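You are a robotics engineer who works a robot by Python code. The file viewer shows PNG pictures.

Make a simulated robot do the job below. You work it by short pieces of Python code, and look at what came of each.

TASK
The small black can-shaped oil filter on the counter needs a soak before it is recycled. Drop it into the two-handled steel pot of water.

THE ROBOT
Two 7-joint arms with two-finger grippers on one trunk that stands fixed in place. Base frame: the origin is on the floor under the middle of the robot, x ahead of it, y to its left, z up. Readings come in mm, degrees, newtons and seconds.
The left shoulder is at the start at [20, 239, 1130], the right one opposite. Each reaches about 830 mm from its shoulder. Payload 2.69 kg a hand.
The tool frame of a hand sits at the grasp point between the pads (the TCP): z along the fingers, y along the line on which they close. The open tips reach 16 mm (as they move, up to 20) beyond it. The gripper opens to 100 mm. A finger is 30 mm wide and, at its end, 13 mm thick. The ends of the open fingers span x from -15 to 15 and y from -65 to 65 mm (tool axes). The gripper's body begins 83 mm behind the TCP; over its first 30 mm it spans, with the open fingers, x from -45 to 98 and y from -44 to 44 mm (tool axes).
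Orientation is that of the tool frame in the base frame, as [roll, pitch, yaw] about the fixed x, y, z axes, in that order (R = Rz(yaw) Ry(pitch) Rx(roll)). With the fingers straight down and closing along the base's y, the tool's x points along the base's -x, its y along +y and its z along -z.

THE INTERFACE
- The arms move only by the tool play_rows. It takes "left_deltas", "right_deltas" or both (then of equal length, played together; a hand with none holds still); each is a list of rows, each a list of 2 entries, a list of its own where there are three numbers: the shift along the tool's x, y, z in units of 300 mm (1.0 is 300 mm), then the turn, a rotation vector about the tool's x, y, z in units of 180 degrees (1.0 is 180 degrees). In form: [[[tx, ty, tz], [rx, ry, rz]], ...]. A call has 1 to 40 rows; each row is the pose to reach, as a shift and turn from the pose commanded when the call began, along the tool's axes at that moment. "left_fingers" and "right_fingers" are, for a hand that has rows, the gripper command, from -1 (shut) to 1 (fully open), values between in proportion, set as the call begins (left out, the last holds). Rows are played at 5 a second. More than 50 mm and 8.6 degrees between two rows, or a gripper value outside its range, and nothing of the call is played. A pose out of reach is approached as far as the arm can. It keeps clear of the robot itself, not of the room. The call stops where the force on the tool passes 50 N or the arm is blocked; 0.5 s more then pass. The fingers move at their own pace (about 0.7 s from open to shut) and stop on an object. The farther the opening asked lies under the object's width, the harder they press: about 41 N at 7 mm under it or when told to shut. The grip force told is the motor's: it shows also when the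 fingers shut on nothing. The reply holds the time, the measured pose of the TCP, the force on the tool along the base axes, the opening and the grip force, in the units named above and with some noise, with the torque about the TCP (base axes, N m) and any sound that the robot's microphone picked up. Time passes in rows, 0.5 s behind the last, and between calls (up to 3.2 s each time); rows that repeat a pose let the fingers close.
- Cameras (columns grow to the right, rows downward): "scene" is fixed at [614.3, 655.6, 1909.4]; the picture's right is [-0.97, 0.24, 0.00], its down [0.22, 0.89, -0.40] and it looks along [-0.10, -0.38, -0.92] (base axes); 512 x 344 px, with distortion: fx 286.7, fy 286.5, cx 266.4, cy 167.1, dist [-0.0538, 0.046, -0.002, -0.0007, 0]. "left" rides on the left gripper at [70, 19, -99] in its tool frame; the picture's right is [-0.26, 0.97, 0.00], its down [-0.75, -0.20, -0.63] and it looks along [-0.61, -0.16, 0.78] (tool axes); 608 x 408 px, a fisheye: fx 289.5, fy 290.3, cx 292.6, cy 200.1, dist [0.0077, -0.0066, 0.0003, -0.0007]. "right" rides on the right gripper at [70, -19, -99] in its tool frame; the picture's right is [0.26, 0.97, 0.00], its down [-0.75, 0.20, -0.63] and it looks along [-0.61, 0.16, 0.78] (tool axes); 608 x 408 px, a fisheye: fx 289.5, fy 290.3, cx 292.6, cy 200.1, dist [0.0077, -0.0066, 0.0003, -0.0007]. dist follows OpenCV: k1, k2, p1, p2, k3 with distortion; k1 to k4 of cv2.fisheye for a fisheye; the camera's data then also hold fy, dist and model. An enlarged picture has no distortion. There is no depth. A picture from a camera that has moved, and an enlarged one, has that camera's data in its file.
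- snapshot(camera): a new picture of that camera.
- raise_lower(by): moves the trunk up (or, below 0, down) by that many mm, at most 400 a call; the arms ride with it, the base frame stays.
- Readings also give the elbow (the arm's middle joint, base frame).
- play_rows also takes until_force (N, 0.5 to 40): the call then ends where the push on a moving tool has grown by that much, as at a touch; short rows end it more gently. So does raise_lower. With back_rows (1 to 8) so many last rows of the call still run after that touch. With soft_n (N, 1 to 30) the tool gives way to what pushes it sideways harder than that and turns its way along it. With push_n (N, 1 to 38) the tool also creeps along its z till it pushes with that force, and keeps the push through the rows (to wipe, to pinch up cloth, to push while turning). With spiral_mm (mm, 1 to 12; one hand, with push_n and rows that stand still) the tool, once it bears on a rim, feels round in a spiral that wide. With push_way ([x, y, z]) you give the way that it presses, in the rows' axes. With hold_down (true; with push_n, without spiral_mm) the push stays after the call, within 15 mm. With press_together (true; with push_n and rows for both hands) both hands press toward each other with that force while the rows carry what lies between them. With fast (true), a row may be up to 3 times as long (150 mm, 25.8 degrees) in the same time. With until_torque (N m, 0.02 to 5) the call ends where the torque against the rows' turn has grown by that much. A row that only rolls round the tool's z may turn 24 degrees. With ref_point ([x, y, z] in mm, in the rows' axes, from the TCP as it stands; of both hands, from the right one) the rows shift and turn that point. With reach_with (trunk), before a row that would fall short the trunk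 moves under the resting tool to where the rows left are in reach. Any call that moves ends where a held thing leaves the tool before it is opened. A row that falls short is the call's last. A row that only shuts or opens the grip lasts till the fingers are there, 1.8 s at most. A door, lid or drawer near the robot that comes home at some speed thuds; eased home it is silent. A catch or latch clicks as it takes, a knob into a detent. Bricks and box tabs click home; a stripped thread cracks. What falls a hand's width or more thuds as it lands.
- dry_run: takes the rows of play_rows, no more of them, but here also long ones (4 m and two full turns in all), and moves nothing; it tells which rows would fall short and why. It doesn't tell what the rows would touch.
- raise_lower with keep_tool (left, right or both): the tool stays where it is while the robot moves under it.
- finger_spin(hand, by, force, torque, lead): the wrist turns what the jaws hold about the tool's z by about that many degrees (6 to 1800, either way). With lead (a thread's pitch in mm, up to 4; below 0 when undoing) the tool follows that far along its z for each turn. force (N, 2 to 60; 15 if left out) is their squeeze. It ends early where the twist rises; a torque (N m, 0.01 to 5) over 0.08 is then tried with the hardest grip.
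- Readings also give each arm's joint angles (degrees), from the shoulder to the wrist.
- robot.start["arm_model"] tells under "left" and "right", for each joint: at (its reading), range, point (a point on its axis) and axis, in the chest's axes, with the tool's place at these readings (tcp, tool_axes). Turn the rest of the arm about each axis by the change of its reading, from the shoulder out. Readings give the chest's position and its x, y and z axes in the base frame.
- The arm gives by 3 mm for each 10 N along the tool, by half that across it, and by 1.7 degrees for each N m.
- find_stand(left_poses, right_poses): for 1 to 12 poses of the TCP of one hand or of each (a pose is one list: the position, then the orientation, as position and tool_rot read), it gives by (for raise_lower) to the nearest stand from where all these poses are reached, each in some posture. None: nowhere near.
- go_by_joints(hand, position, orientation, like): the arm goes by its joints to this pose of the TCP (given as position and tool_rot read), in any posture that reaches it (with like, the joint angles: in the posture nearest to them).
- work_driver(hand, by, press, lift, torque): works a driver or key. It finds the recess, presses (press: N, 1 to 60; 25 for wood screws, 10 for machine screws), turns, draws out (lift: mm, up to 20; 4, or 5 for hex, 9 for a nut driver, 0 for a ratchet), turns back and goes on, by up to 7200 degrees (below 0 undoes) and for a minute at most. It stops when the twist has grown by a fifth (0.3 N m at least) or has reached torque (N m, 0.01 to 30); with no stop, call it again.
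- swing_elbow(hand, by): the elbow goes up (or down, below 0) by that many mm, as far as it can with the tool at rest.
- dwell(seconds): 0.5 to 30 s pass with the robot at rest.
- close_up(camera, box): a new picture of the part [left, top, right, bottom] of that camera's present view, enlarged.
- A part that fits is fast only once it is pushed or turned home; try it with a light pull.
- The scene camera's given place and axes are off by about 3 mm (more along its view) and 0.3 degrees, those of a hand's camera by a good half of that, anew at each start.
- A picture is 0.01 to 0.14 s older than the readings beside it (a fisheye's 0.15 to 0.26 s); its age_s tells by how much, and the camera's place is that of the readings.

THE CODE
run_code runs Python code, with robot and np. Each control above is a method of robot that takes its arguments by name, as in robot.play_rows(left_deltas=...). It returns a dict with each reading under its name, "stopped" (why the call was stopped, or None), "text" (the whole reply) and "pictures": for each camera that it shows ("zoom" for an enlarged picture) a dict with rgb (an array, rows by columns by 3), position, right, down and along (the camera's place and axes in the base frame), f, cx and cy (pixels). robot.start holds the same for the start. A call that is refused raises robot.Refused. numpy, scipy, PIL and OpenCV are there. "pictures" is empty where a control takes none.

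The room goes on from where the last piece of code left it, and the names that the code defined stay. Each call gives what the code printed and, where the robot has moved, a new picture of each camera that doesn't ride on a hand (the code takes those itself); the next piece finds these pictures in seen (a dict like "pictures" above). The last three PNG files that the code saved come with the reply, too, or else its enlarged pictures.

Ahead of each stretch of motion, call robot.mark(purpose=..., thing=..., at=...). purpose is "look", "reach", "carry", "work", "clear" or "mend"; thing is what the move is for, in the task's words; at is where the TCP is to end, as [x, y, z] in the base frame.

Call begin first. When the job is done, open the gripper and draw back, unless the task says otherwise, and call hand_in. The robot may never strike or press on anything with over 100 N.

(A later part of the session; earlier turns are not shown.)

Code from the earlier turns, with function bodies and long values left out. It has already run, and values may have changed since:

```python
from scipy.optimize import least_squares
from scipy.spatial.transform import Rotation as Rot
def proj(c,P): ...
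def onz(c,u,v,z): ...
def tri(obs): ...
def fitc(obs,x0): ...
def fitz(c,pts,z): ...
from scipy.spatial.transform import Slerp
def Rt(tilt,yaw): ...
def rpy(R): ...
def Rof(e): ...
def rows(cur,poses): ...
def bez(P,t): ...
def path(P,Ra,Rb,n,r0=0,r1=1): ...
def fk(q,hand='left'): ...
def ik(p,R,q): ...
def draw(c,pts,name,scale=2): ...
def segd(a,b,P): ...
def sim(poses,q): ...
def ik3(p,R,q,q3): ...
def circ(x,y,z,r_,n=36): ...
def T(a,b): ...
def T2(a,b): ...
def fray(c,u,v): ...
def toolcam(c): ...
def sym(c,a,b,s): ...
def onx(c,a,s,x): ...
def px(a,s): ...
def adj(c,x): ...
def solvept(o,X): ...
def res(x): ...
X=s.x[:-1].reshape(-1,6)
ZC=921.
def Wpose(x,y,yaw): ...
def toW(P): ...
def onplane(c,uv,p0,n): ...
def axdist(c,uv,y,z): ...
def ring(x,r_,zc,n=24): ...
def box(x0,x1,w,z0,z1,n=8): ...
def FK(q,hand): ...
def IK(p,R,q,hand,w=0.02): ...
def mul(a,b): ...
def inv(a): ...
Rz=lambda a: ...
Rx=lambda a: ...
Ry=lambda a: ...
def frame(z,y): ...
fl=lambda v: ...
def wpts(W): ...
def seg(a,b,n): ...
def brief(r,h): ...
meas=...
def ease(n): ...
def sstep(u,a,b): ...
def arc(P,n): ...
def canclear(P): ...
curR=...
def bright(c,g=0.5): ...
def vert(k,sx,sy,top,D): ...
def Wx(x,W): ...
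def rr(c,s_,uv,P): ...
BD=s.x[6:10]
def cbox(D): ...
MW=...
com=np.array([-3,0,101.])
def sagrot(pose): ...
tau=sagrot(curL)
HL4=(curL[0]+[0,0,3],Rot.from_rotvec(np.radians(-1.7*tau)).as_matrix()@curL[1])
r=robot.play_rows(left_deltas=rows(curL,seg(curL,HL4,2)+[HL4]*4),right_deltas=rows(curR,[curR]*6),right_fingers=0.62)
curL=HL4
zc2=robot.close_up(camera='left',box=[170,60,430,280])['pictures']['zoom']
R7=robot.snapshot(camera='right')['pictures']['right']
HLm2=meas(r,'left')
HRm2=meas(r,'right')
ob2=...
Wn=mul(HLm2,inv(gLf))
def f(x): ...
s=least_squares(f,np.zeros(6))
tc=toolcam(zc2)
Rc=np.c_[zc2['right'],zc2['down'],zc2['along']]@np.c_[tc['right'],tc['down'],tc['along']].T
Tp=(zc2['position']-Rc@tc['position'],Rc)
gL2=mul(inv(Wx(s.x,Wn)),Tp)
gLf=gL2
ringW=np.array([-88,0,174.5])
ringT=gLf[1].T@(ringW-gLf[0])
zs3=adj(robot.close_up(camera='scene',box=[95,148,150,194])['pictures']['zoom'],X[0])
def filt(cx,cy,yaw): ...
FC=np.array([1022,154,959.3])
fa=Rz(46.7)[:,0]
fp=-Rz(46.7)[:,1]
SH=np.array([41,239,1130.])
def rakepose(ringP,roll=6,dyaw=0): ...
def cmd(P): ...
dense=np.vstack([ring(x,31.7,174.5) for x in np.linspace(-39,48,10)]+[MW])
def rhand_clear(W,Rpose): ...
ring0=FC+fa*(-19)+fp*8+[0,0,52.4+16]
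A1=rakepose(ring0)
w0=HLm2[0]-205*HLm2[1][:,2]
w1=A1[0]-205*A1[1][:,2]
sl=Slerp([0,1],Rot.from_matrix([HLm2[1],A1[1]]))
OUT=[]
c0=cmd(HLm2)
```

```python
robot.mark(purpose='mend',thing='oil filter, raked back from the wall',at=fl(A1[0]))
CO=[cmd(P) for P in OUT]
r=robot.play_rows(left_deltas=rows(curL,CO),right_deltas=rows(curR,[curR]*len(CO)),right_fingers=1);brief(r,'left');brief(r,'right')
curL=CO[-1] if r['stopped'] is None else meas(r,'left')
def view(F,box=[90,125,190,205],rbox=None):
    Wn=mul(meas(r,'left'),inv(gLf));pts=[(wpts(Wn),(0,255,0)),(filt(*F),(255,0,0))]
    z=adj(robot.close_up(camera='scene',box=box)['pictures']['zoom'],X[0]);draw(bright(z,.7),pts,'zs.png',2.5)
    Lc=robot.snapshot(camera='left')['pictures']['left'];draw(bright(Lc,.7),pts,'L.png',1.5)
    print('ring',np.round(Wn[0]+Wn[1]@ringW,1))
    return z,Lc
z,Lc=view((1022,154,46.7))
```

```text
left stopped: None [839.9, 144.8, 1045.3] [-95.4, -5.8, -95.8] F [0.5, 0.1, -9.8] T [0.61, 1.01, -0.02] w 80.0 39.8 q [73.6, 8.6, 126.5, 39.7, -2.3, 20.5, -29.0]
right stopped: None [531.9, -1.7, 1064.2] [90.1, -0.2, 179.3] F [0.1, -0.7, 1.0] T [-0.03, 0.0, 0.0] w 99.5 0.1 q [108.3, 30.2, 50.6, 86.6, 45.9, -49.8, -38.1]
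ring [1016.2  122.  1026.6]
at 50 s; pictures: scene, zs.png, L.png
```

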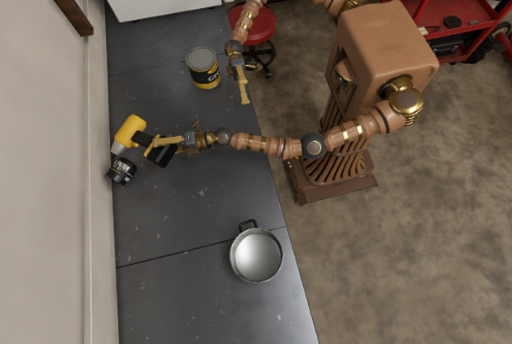

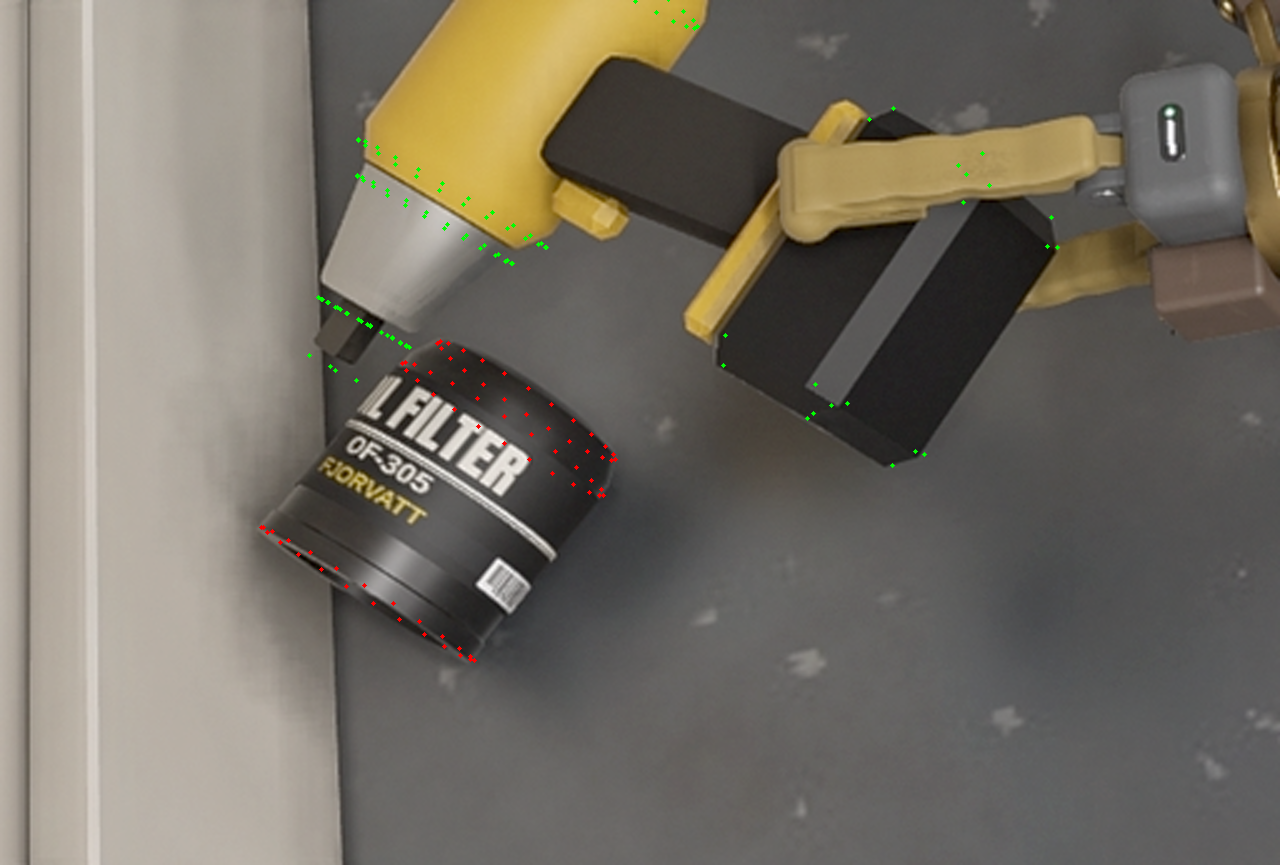

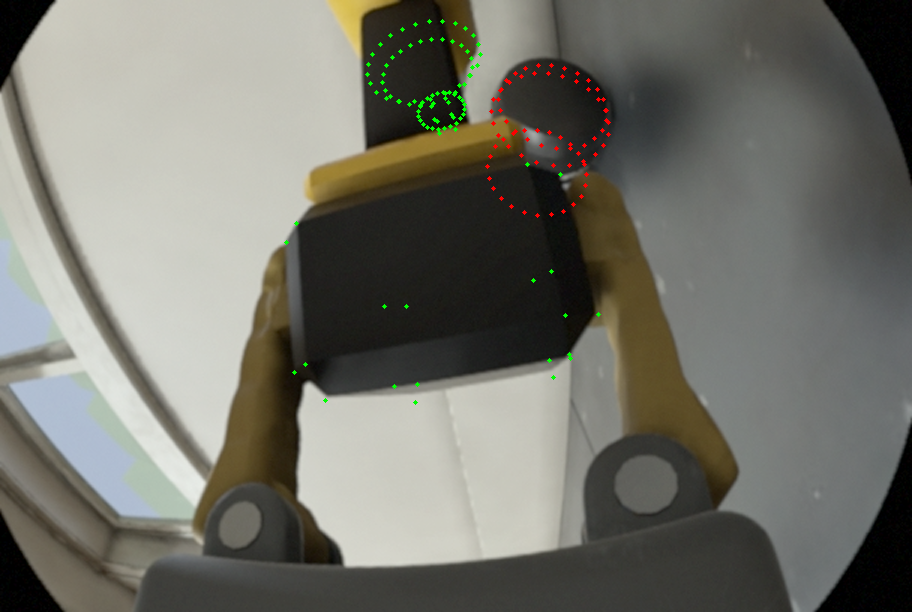

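```python
r=robot.dwell(seconds=0.6);print(r['text'])
z,Lc=view((1022,154,46.7))
zc3=robot.close_up(camera='left',box=[170,60,430,280])['pictures']['zoom'];draw(bright(zc3,.5),[],'c.png',1.5)
```

```text
time: 50.4
left_position: [841.0, 146.8, 1045.3]
left_tool_rot: [-95.3, -5.8, -95.8]
left_contact_force: [0.2, -0.1, -10.3]
left_mean force: [-0.12, 0.05, -10.05]
left_torque: [0.62, 1.02, 0.02]
left_gripper_width: 80.0
left_finger_force: 40.2
left_joint angles: [73.6, 8.7, 126.5, 39.7, -2.4, 20.6, -29.0]
left_elbow: [333.3, 265.9, 1054.8]
right_position: [531.9, -1.4, 1064.1]
right_tool_rot: [90.1, -0.2, 179.3]
right_contact_force: [0.2, -0.3, 0.4]
right_mean force: [0.21, 0.05, -0.14]
right_torque: [-0.02, -0.03, 0.0]
right_gripper_width: 99.5
right_finger_force: 0.1
right_joint angles: [108.3, 30.2, 50.6, 86.6, 45.9, -49.8, -38.1]
right_elbow: [298.8, -381.8, 1203.1]
trunk travel left (down, up): [-357.0, 333.0]
chest position: [21.3, 0.3, 1129.7]
chest axes: [[0.9998, 0.0, -0.0194], [0.0, 1.0, -0.0003], [0.0194, 0.0003, 0.9998]]
ring [1017.4  124.  1026.9]
at 50 s; pictures: scene, zs.png, L.png, c.png
```

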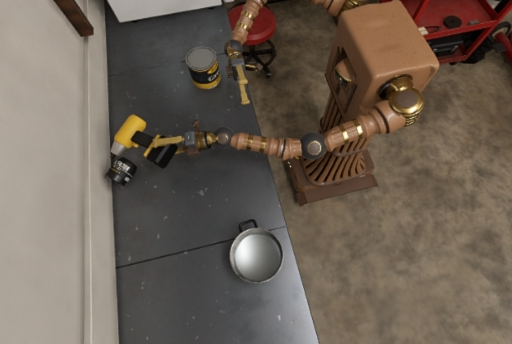

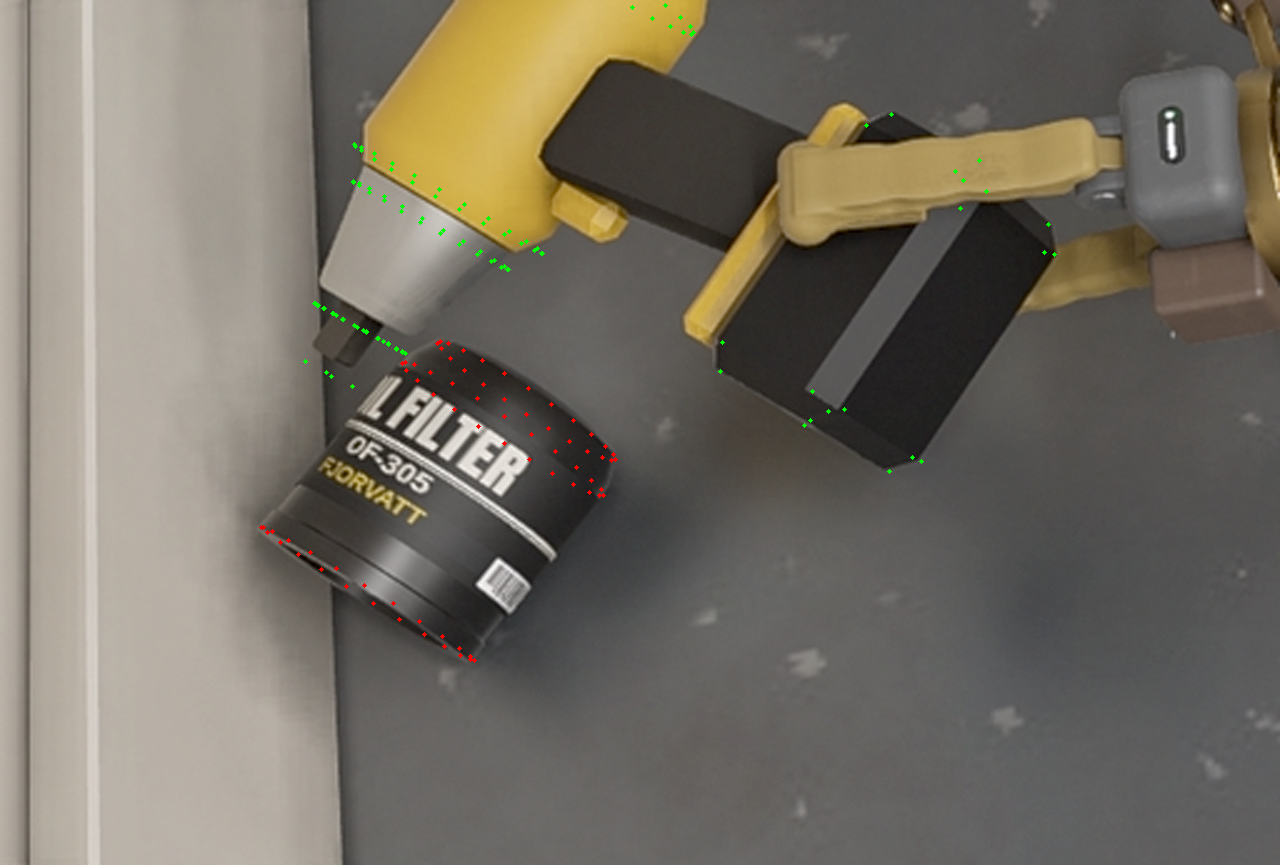

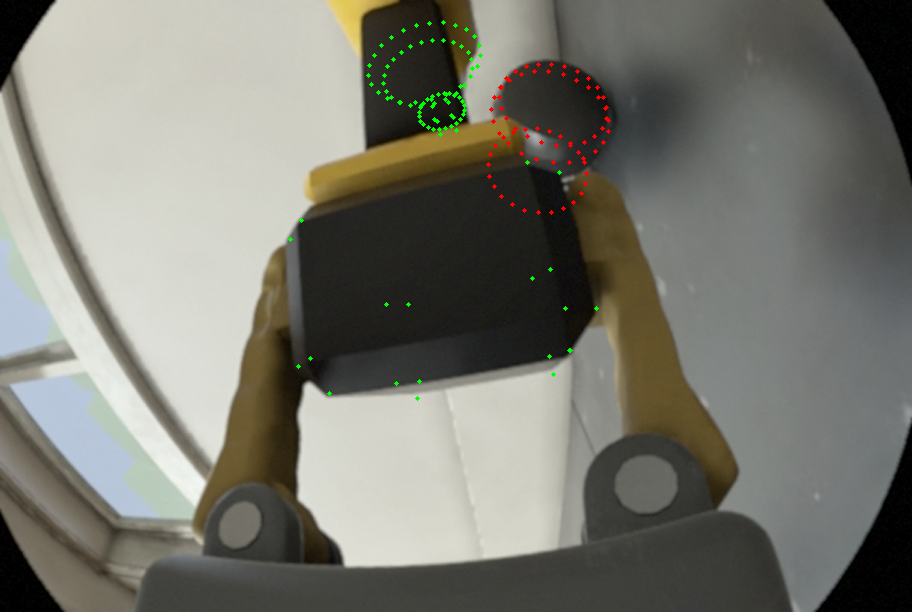

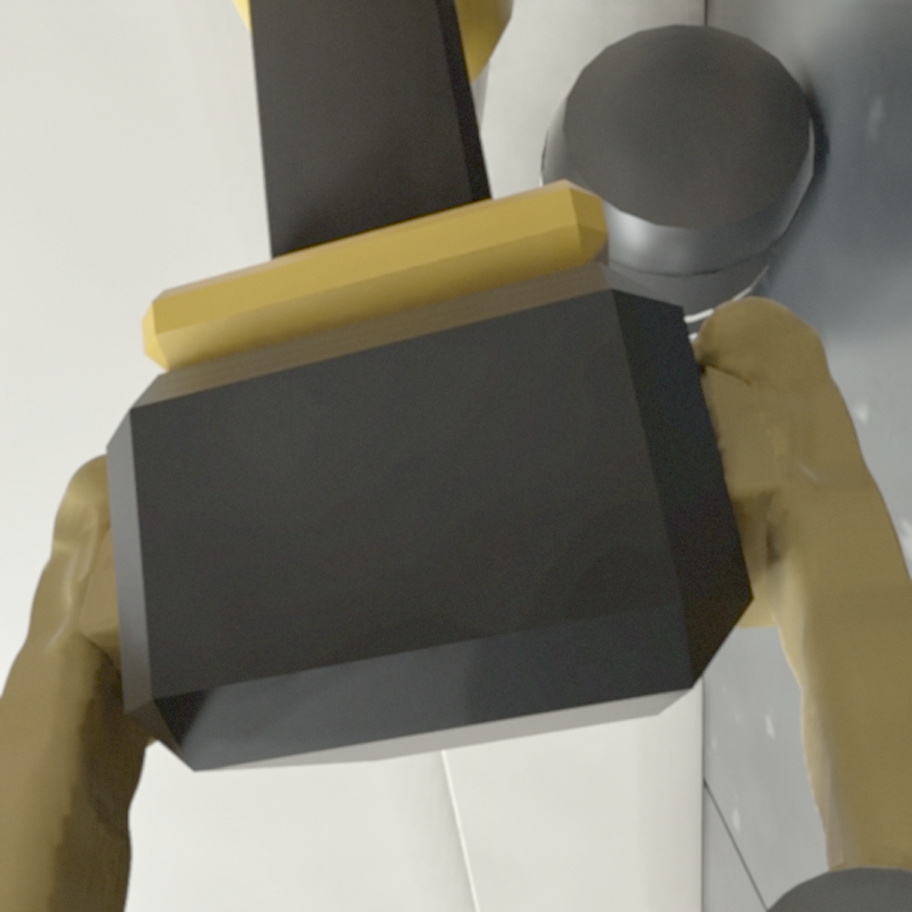

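```python
p,R,pt=FK(np.array(r['left_joint angles']),'left');print(np.round(p,1),np.round(rpy(R),1),[np.round(a) for a in pt])
print('cmd',np.round(curL[0],1),np.round(rpy(curL[1]),1),'aim',np.round(A1[0],1),np.round(rpy(A1[1]),1))
def fitgrip(zc,ob2):
    tc=toolcam(zc);Rc=np.c_[zc['right'],zc['down'],zc['along']]@np.c_[tc['right'],tc['down'],tc['along']].T
    Tp=(zc['position']-Rc@tc['position'],Rc);Wn=mul(Tp,inv(gLf))
    def f(x):
        W=Wx(x,Wn);return np.concatenate([rr(zc,1.5,uv,W[0]+W[1]@vert(*v,BD)) for v,uv in ob2])
    s=least_squares(f,np.zeros(6));g=mul(inv(Wx(s.x,Wn)),Tp)
    print('grip',np.round(g[0],1),np.round(Rot.from_matrix(g[1]@gLf[1].T).as_rotvec(degrees=True),1),round(np.abs(s.fun).max(),2));return g
ob3=[(('r',1,-1,1),(131,410)),(('r',1,1,1),(611,290)),(('r',1,-1,0),(152,698)),(('r',1,1,0),(679,598)),(('s',1,-1,1),(107,446)),(('s',1,1,1),(680,307)),(('s',1,1,0),(753,598)),(('b',1,-1,0),(194,770)),(('b',1,1,0),(692,688)),(('b',-1,1,0),(658,714)),(('b',-1,-1,0),(378,760))]
g3=fitgrip(zc3,ob3)
Wn=mul(meas(r,'left'),inv(g3));print(Wn[0]+Wn[1]@ringW)
draw(bright(z,.7),[(wpts(Wn),(0,255,0)),(filt(1022,154,46.7),(255,0,0))],'zs.png',2.5)
za=robot.close_up(camera='scene',box=[190,40,450,190])['pictures']['zoom'];draw(za,[],'za.png',2.5)
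R8=robot.snapshot(camera='right')['pictures']['right'];draw(R8,[(wpts(Wn),(0,255,0)),(filt(1022,154,46.7),(255,0,0))],'R8.png')
```

```text
[ 838.9  146.1 1046.1] [-95.4  -5.7 -95.7] [array([  40.,  170., 1129.]), array([  40.,  239., 1129.]), array([ 132.,  253., 1101.]), array([ 353.,  264., 1050.]), array([ 451.,  248., 1043.]), array([ 636.,  168., 1065.]), array([ 691.,  162., 1060.])]
cmd [ 838.3  155.3 1050.3] [-93.9  -6.7 -95.2] aim [ 838.3  155.3 1047.3] [-95.7  -5.9 -95. ]
grip [16.2 -1.1 29. ] [ 0.2 -1.8  0.2] 0.37
[1016.58997463  117.94208746 1026.55302441]
at 50 s; pictures: zs.png, za.png, R8.png
```

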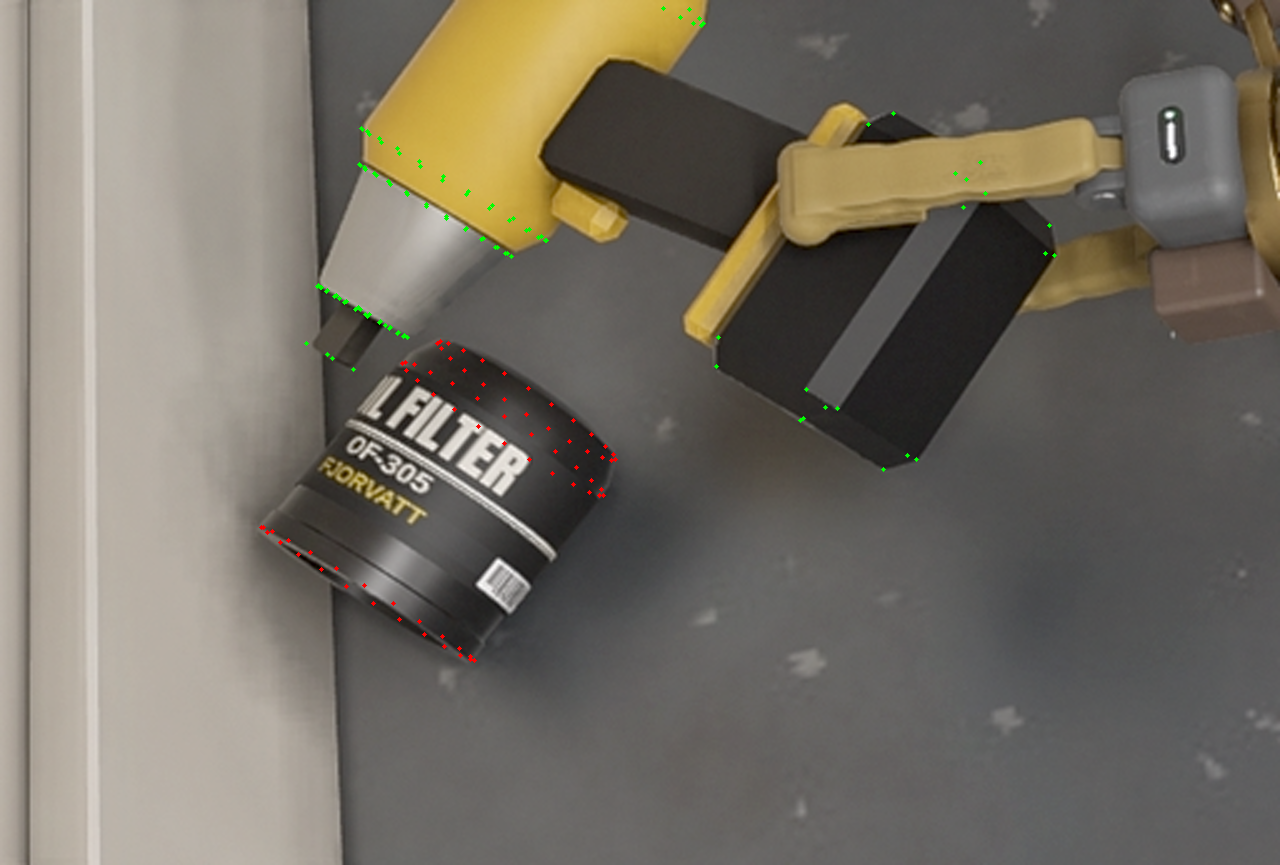

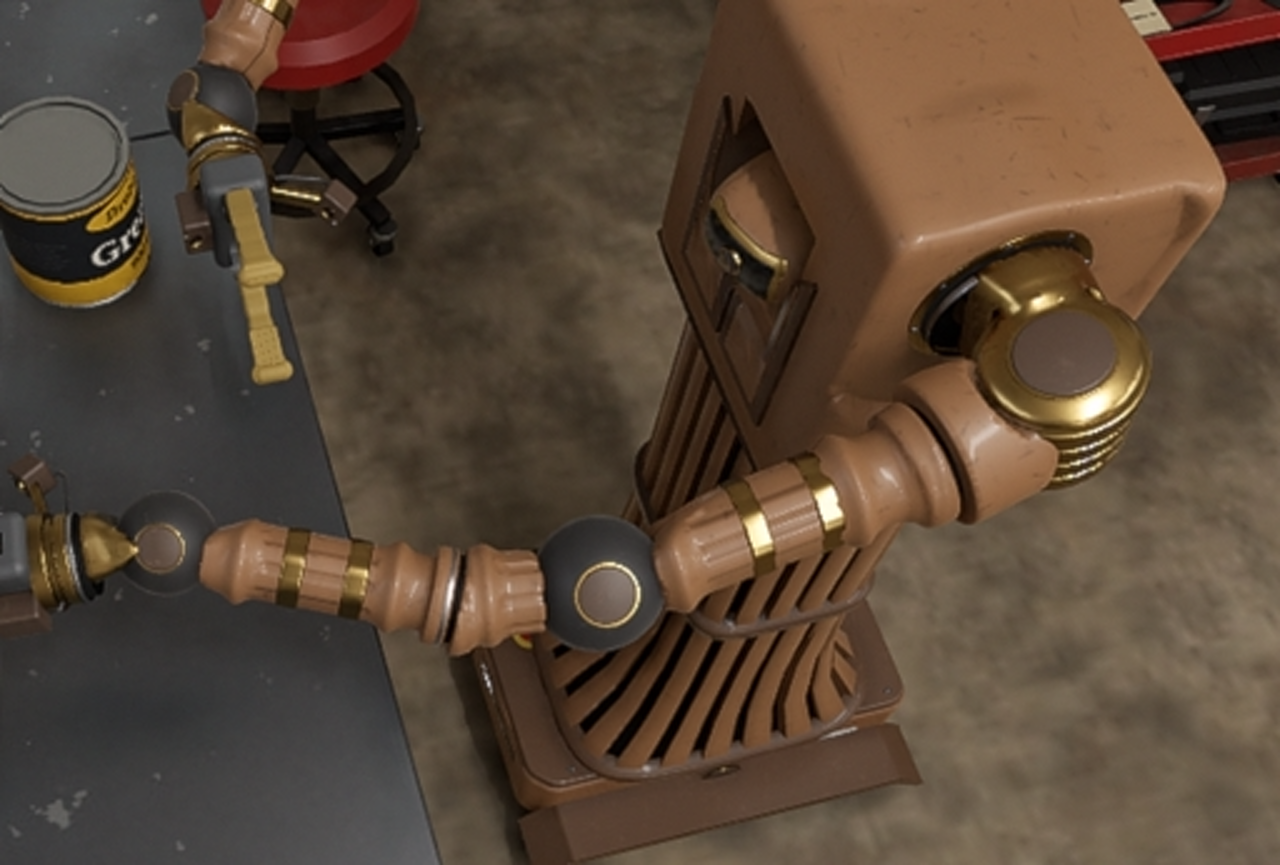

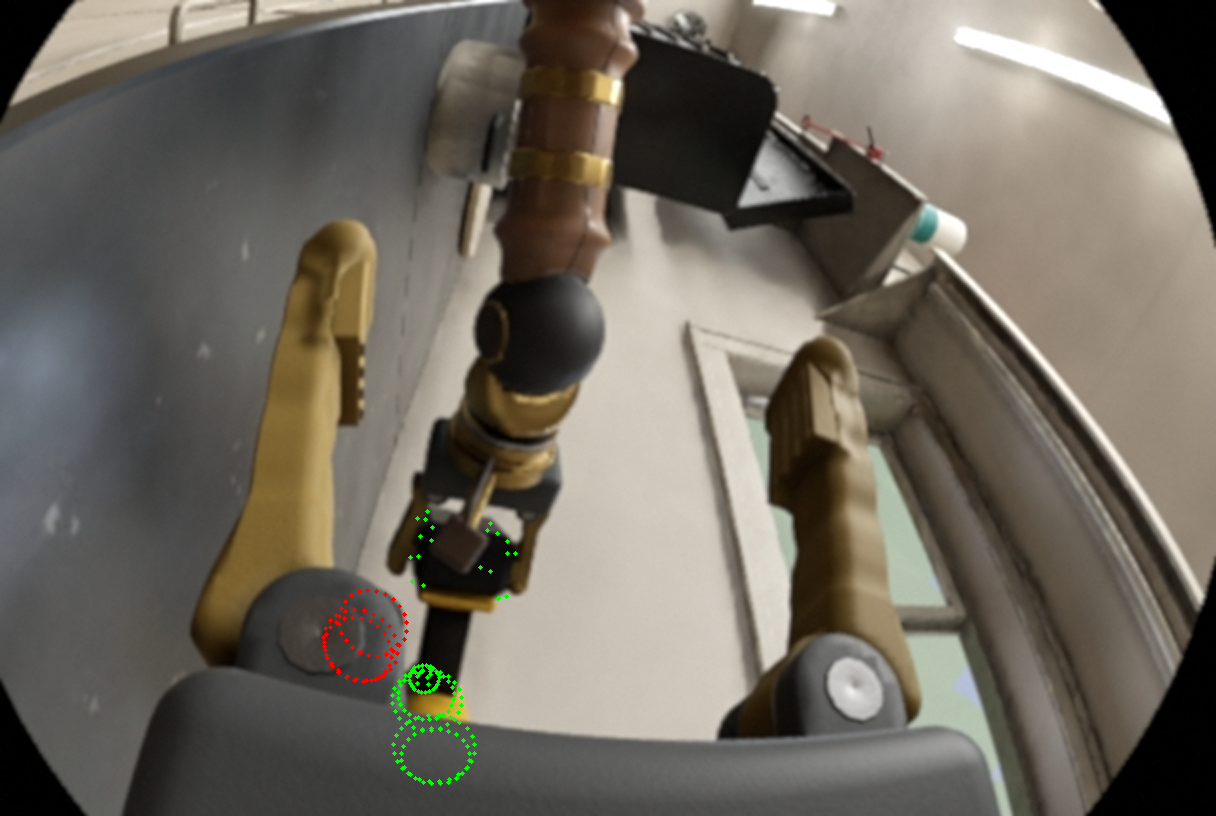

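```python
gLf=g3;ringT=gLf[1].T@(ringW-gLf[0])
def best(r,h='left'):
    p,R,_=FK(np.array(r[h+'_joint angles']),h);m_=meas(r,h)
    return (p+m_[0])/2+[0.6,0,-0.6],Rot.from_matrix([R,m_[1]]).mean().as_matrix()
def ringnow():
    b=best(r);P=b[0]+b[1]@ringT;v=P-FC;print('ring',np.round(P,1),'along %.1f perp %.1f up %.1f dist %.1f'%(v@fa,v@fp,v[2],np.hypot(v@fp,v[2])));return P
P=ringnow()
tgt=FC+fa*(-19)+fp*8+[0,0,51.5]
dl=tgt-P
S=[(p,curL[1]) for u,p in arc([curL[0],curL[0]+dl*[1,1,0],curL[0]+dl*[1,1,.3],curL[0]+dl],8)]
print(robot.dry_run(left_deltas=rows(curL,S))['text'])
r=robot.play_rows(left_deltas=rows(curL,S+[S[-1]]),until_force=5);brief(r,'left');print(r['text'][-250:])
if r['stopped'] is None: curL=S[-1]
P=ringnow()
z,Lc=view((1022,154,46.7))
```

```text
ring [1016.2  117.7 1026.2] along -30.4 perp 20.6 up 66.9 dist 70.0
every row is in reach
left stopped: None [839.7, 165.7, 1027.7] [-95.2, -5.8, -96.1] F [0.2, 0.2, -9.3] T [0.56, 0.99, -0.02] w 80.0 40.5 q [73.1, 12.0, 121.4, 40.7, -4.5, 18.4, -21.6]
8.8, -381.8, 1203.1]
left joints allow a turn about the tool's z of: [310.0, -220.0]
trunk travel left (down, up): [-357.0, 333.0]
chest position: [21.2, 0.4, 1129.7]
chest axes: [[0.9998, 0.0, -0.0193], [0.0, 1.0, -0.0003], [0.0193, 0.0003, 0.9998]]
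ring [1014.7  136.  1009.5] along -18.1 perp 7.0 up 50.2 dist 50.7
ring [1015.2  136.  1009.3]
at 53 s; pictures: scene, zs.png, L.png
```

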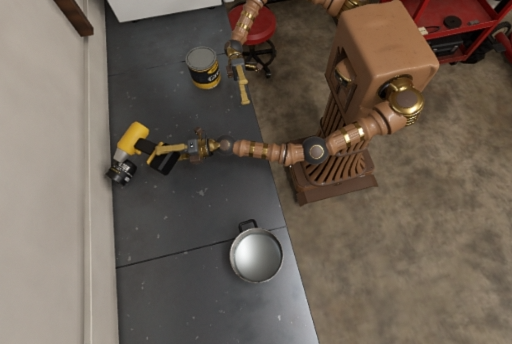

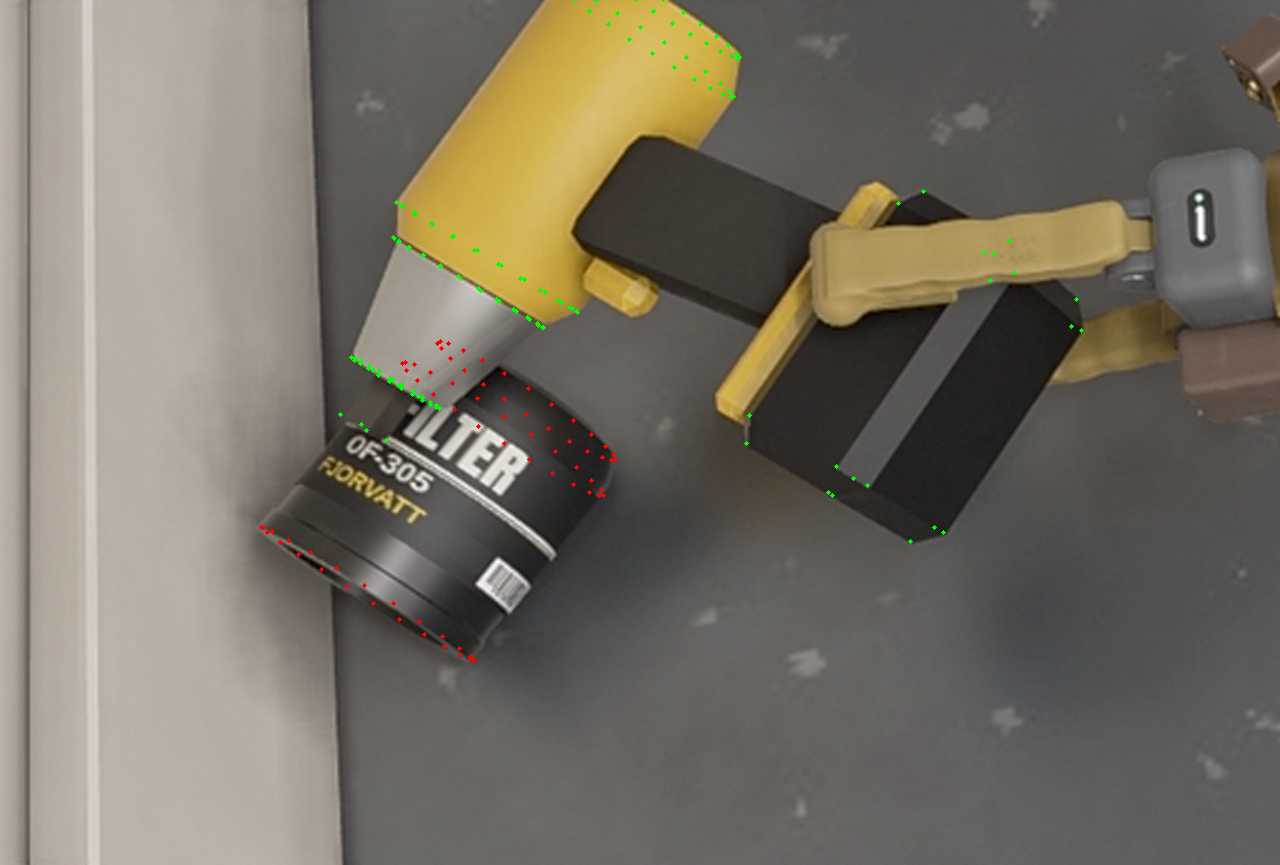

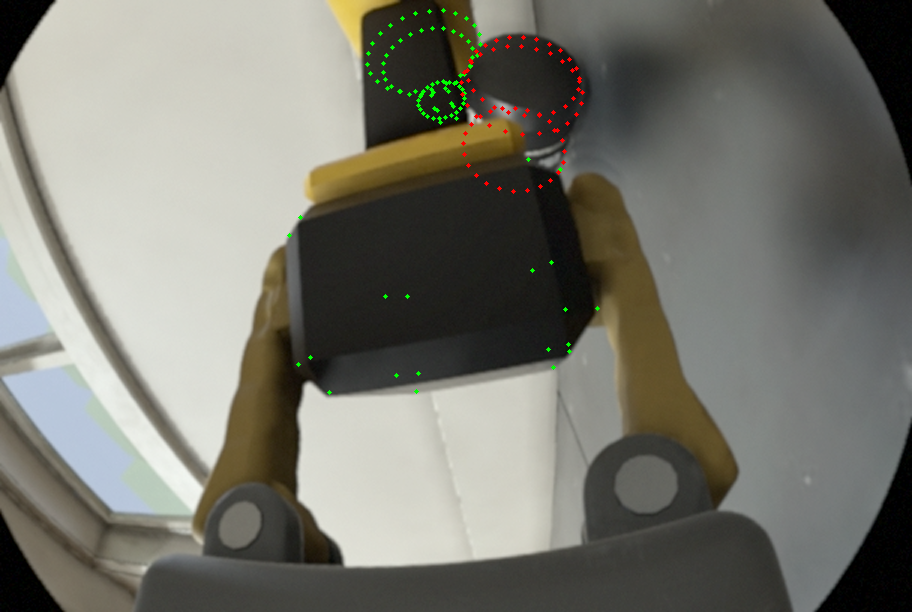

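```python
def mvL(S,**k):
    global r,curL
    r=robot.play_rows(left_deltas=rows(curL,S),**k);brief(r,'left')
    if r['stopped'] is None: curL=S[-1]
    else: print(r['text'][-300:]);curL=meas(r,'left')
    return r['stopped'] is None
pr=(curL[0]+[0,0,-4],curL[1])
ok=mvL(seg(curL,pr,2));ringnow()
Fn=(1.02-r['left_torque'][1])/0.176;print('press',Fn)
if ok and 1.0<Fn<6:
    ph0=np.arcsin(7/53);ph1=np.radians(-32);S=[]
    for u in ease(16):
        ph=ph0+(ph1-ph0)*u
        s_=53*(ph0-ph)+53*(np.sin(ph0)-np.sin(ph))
        S.append((curL[0]-fp*s_+[0,0,53*(np.cos(ph)-np.cos(ph0))],curL[1]))
    ok=mvL(S,until_force=9);ringnow()
z,Lc=view((*(FC-fp*36)[:2],46.7))
```

```text
left stopped: None [839.6, 168.4, 1026.6] [-94.4, -6.0, -95.9] F [1.1, -0.1, -7.9] T [0.51, 0.6, -0.11] w 80.0 40.6 q [72.4, 11.7, 123.1, 40.0, -7.4, 17.3, -20.4]
ring [1015.4  139.5 1010.6] along -15.1 perp 5.1 up 51.3 dist 51.6
press 2.3863636363636367
left stopped: None [786.4, 222.4, 1016.2] [-95.9, -5.7, -95.2] F [-0.3, 0.6, -10.1] T [0.57, 1.08, -0.01] w 80.0 40.4 q [66.5, 29.3, 118.7, 67.2, -2.3, 27.9, -17.8]
ring [961.9 195.4 995.5] along -11.1 perp -72.1 up 36.2 dist 80.7
ring [962.1 195.3 995.6]
at 57 s; pictures: scene, zs.png, L.png
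```

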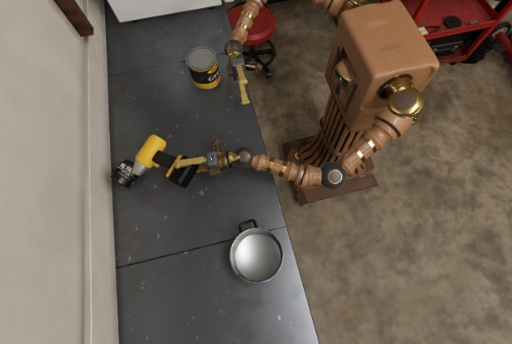

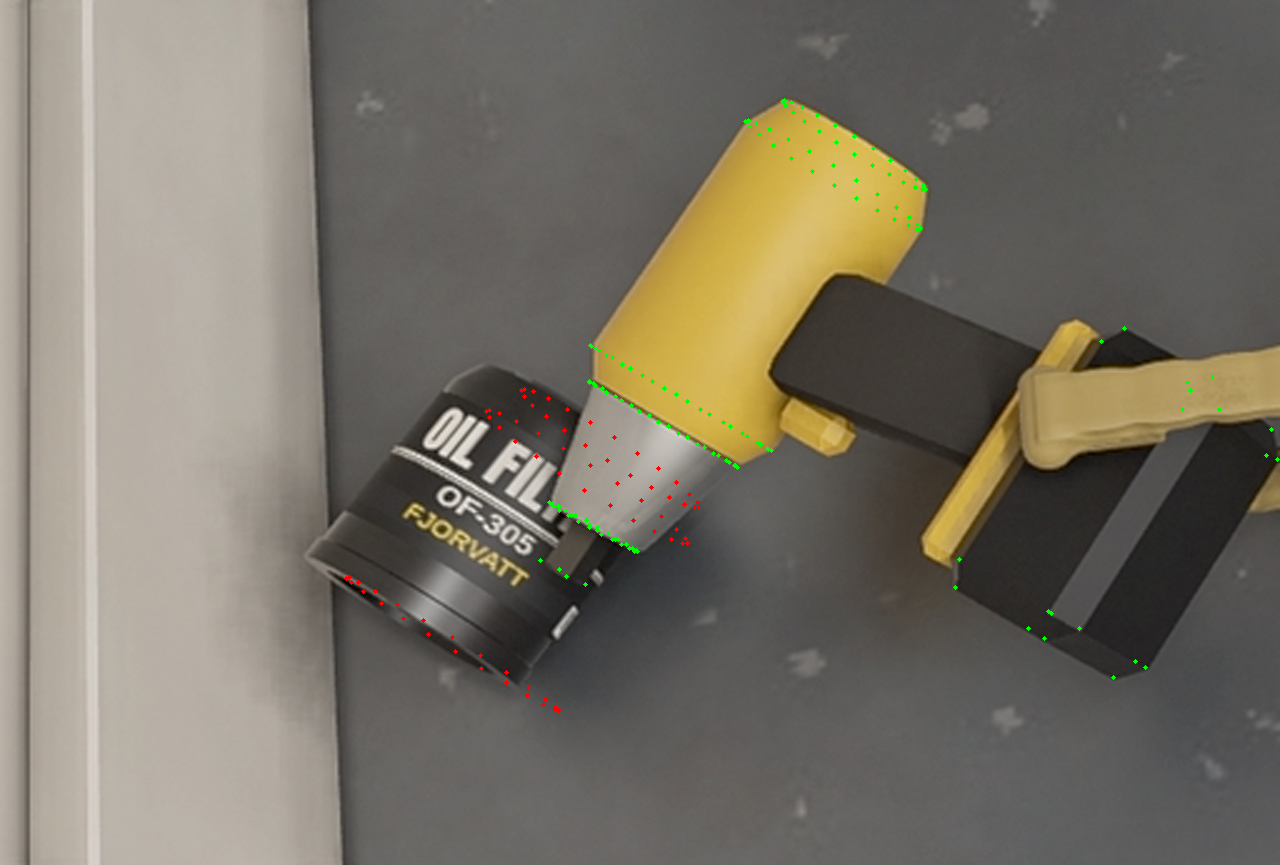

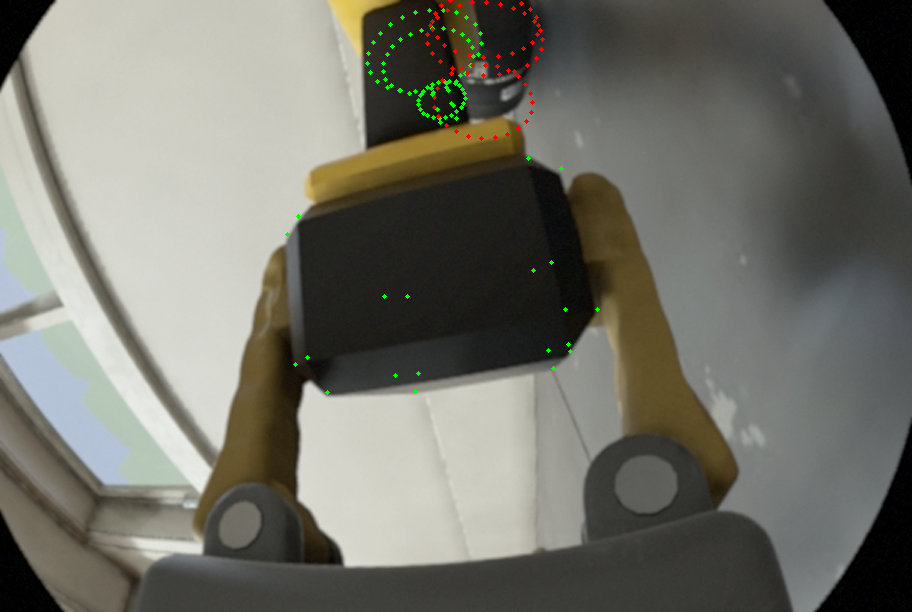

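```python
z,Lc=view((*(FC-fp*20)[:2],46.7))
```

```text
ring [962.1 195.3 995.6]
at 57 s; pictures: zs.png, L.png
```

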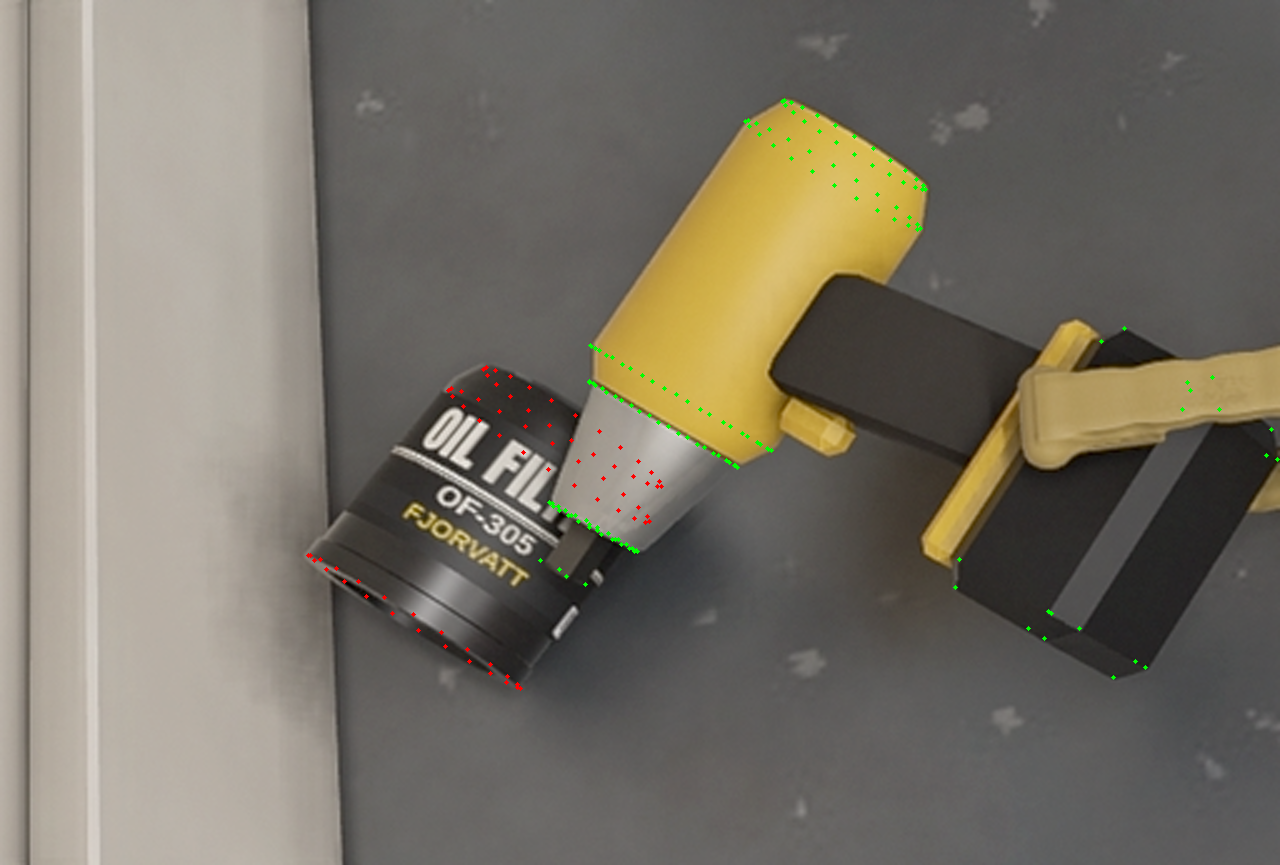

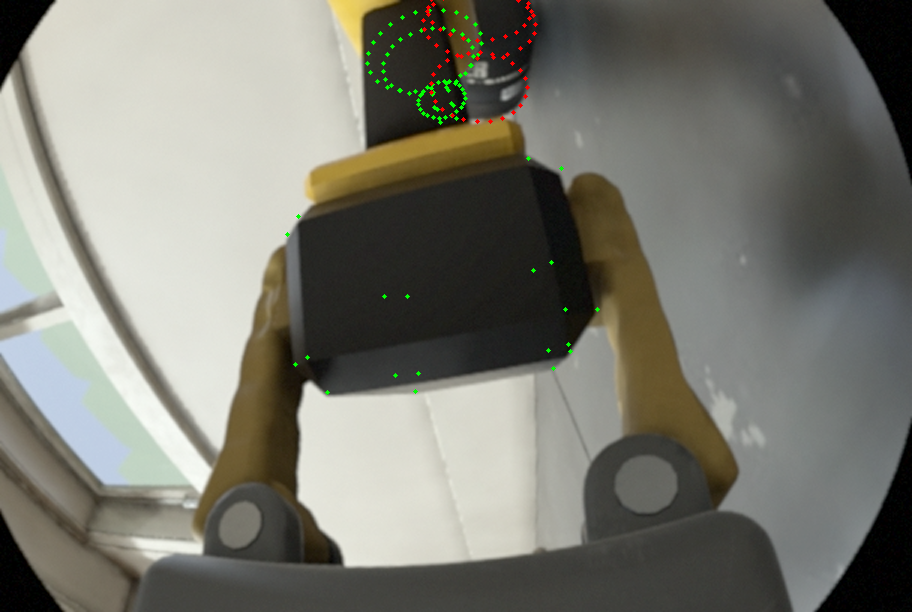

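```python
FC=FC-fp*20
P=ringnow()
def fpt(al,pe,up): return FC+fa*al+fp*pe+[0,0,up]
from scipy.interpolate import PchipInterpolator
def spline(Pts,n):
    Pts=np.array(Pts,float);s=np.r_[0,np.cumsum(np.linalg.norm(np.diff(Pts,axis=0),axis=1))]
    return PchipInterpolator(s/s[-1],Pts)(ease(n))
base=curL[0]-P
S=[(p+base,curL[1]) for p in spline([P,fpt(-14,-42,56),fpt(-18,-15,67),fpt(-21,15,66),fpt(-22,31,57),fpt(-22,32,44)],13)]
print(robot.dry_run(left_deltas=rows(curL,S))['text'])
ok=mvL(S);P=ringnow()
z,Lc=view((*FC[:2],46.7))
```

```text
ring [961.9 195.4 995.5] along -11.1 perp -52.1 up 36.2 dist 63.4
every row is in reach
left stopped: None [843.2, 155.4, 1021.9] [-94.9, -4.9, -95.2] F [0.3, -0.5, -9.3] T [0.58, 0.99, -0.01] w 80.0 39.5 q [74.2, 9.2, 119.0, 35.7, -11.3, 17.4, -14.0]
ring [1019.3  129.8 1003.7] along -19.5 perp 34.7 up 44.4 dist 56.3
ring [1019.3  128.8 1004.2]
at 60 s; pictures: scene, zs.png, L.png
```

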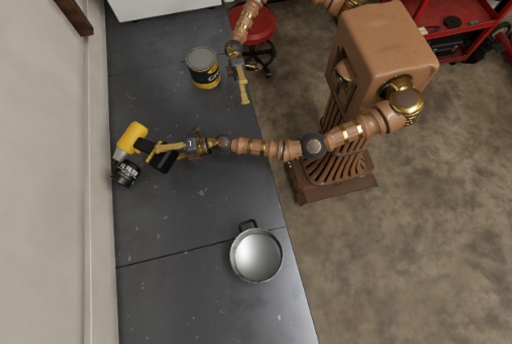

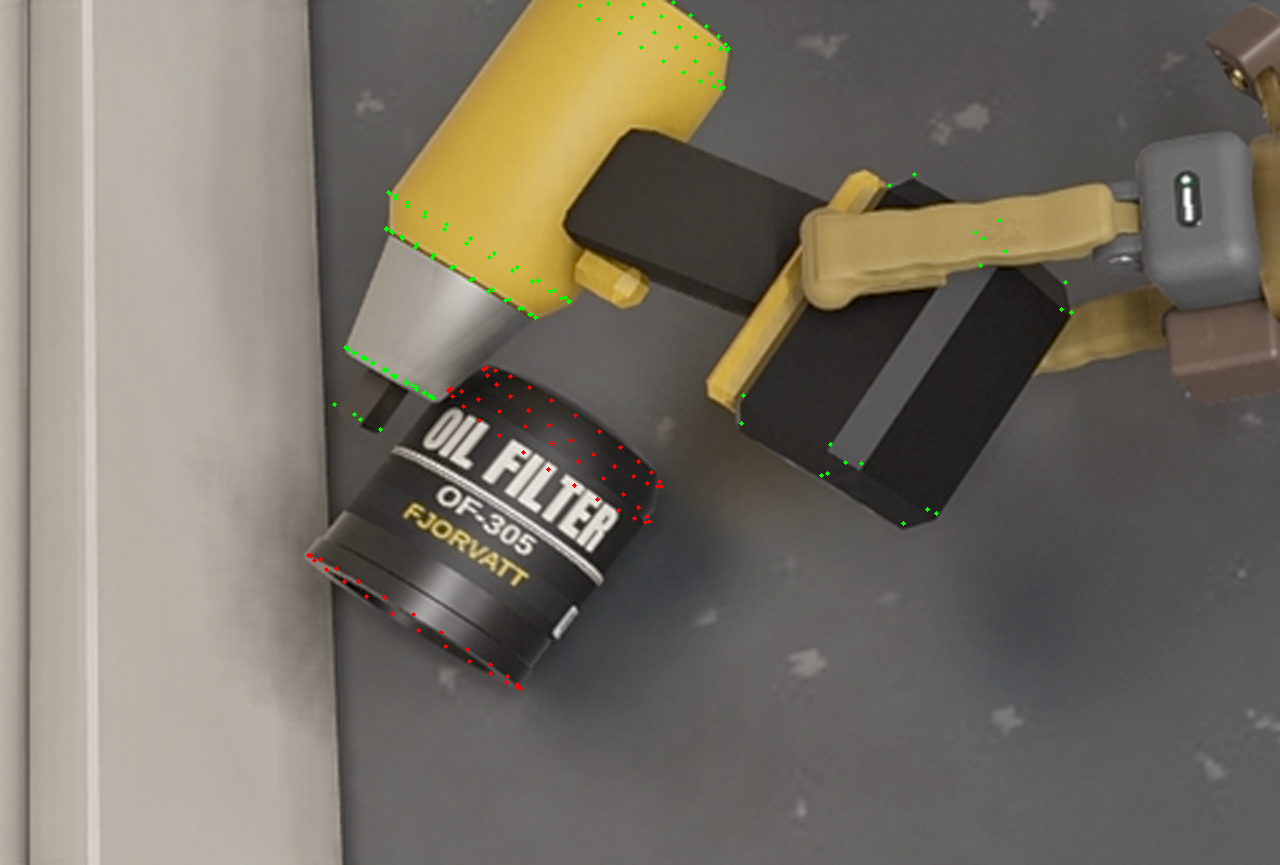

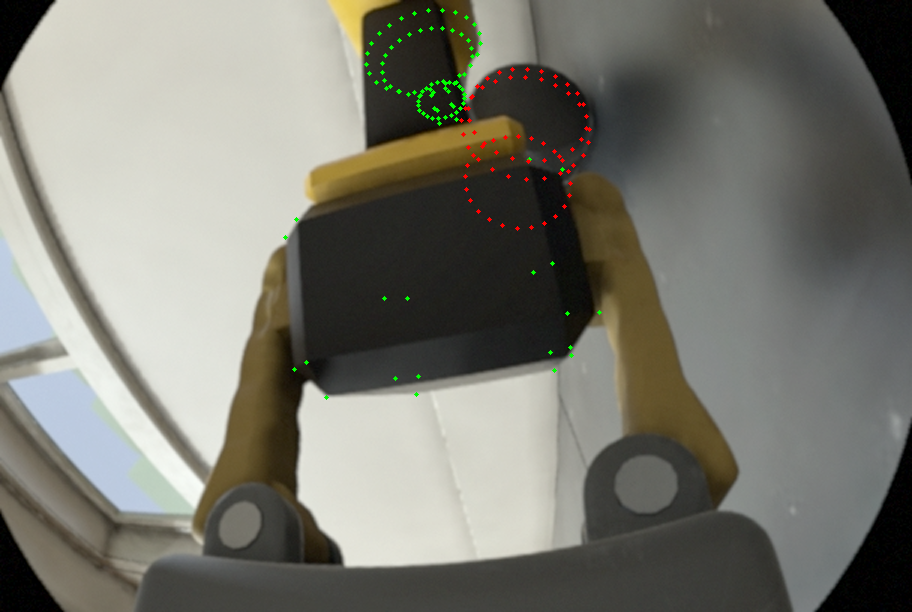

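```python
base=curL[0]-P
S=[(p+base,curL[1]) for p in spline([P,fpt(-19,33,38),fpt(-18,20,30),fpt(-17,0,21),fpt(-16,-27,16)],16)]
print(robot.dry_run(left_deltas=rows(curL,S))['text'])
ok=mvL(S,until_force=6);P=ringnow()
z,Lc=view((*(FC-fp*77)[:2],46.7),box=[100,135,200,215])
```

```text
every row is in reach
left stopped: stopped in row 12 (left hand): the force on the tool changed by as much as was asked; the commanded pose now lies on the row's line, as far along as the tool got [809.0, 188.4, 992.0] [-96.3, -4.8, -95.3] F [0.2, -0.2, -10.7] T [0.63, 1.05, -0.01] w 80.0 40.4 q [70.2, 21.4, 111.8, 54.6, -9.5, 24.3, -8.0]
): [-357.0, 333.0]
chest position: [22.3, 0.5, 1130.2]
chest axes: [[0.9998, 0.0, -0.0198], [0.0, 1.0, -0.0005], [0.0198, 0.0005, 0.9998]]
stopped in row 12 (left hand): the force on the tool changed by as much as was asked; the commanded pose now lies on the row's line, as far along as the tool got
ring [985.1 160.1 970.5] along -20.8 perp -11.0 up 11.2 dist 15.7
ring [984.5 161.2 970. ]
at 65 s; pictures: scene, zs.png, L.png
```

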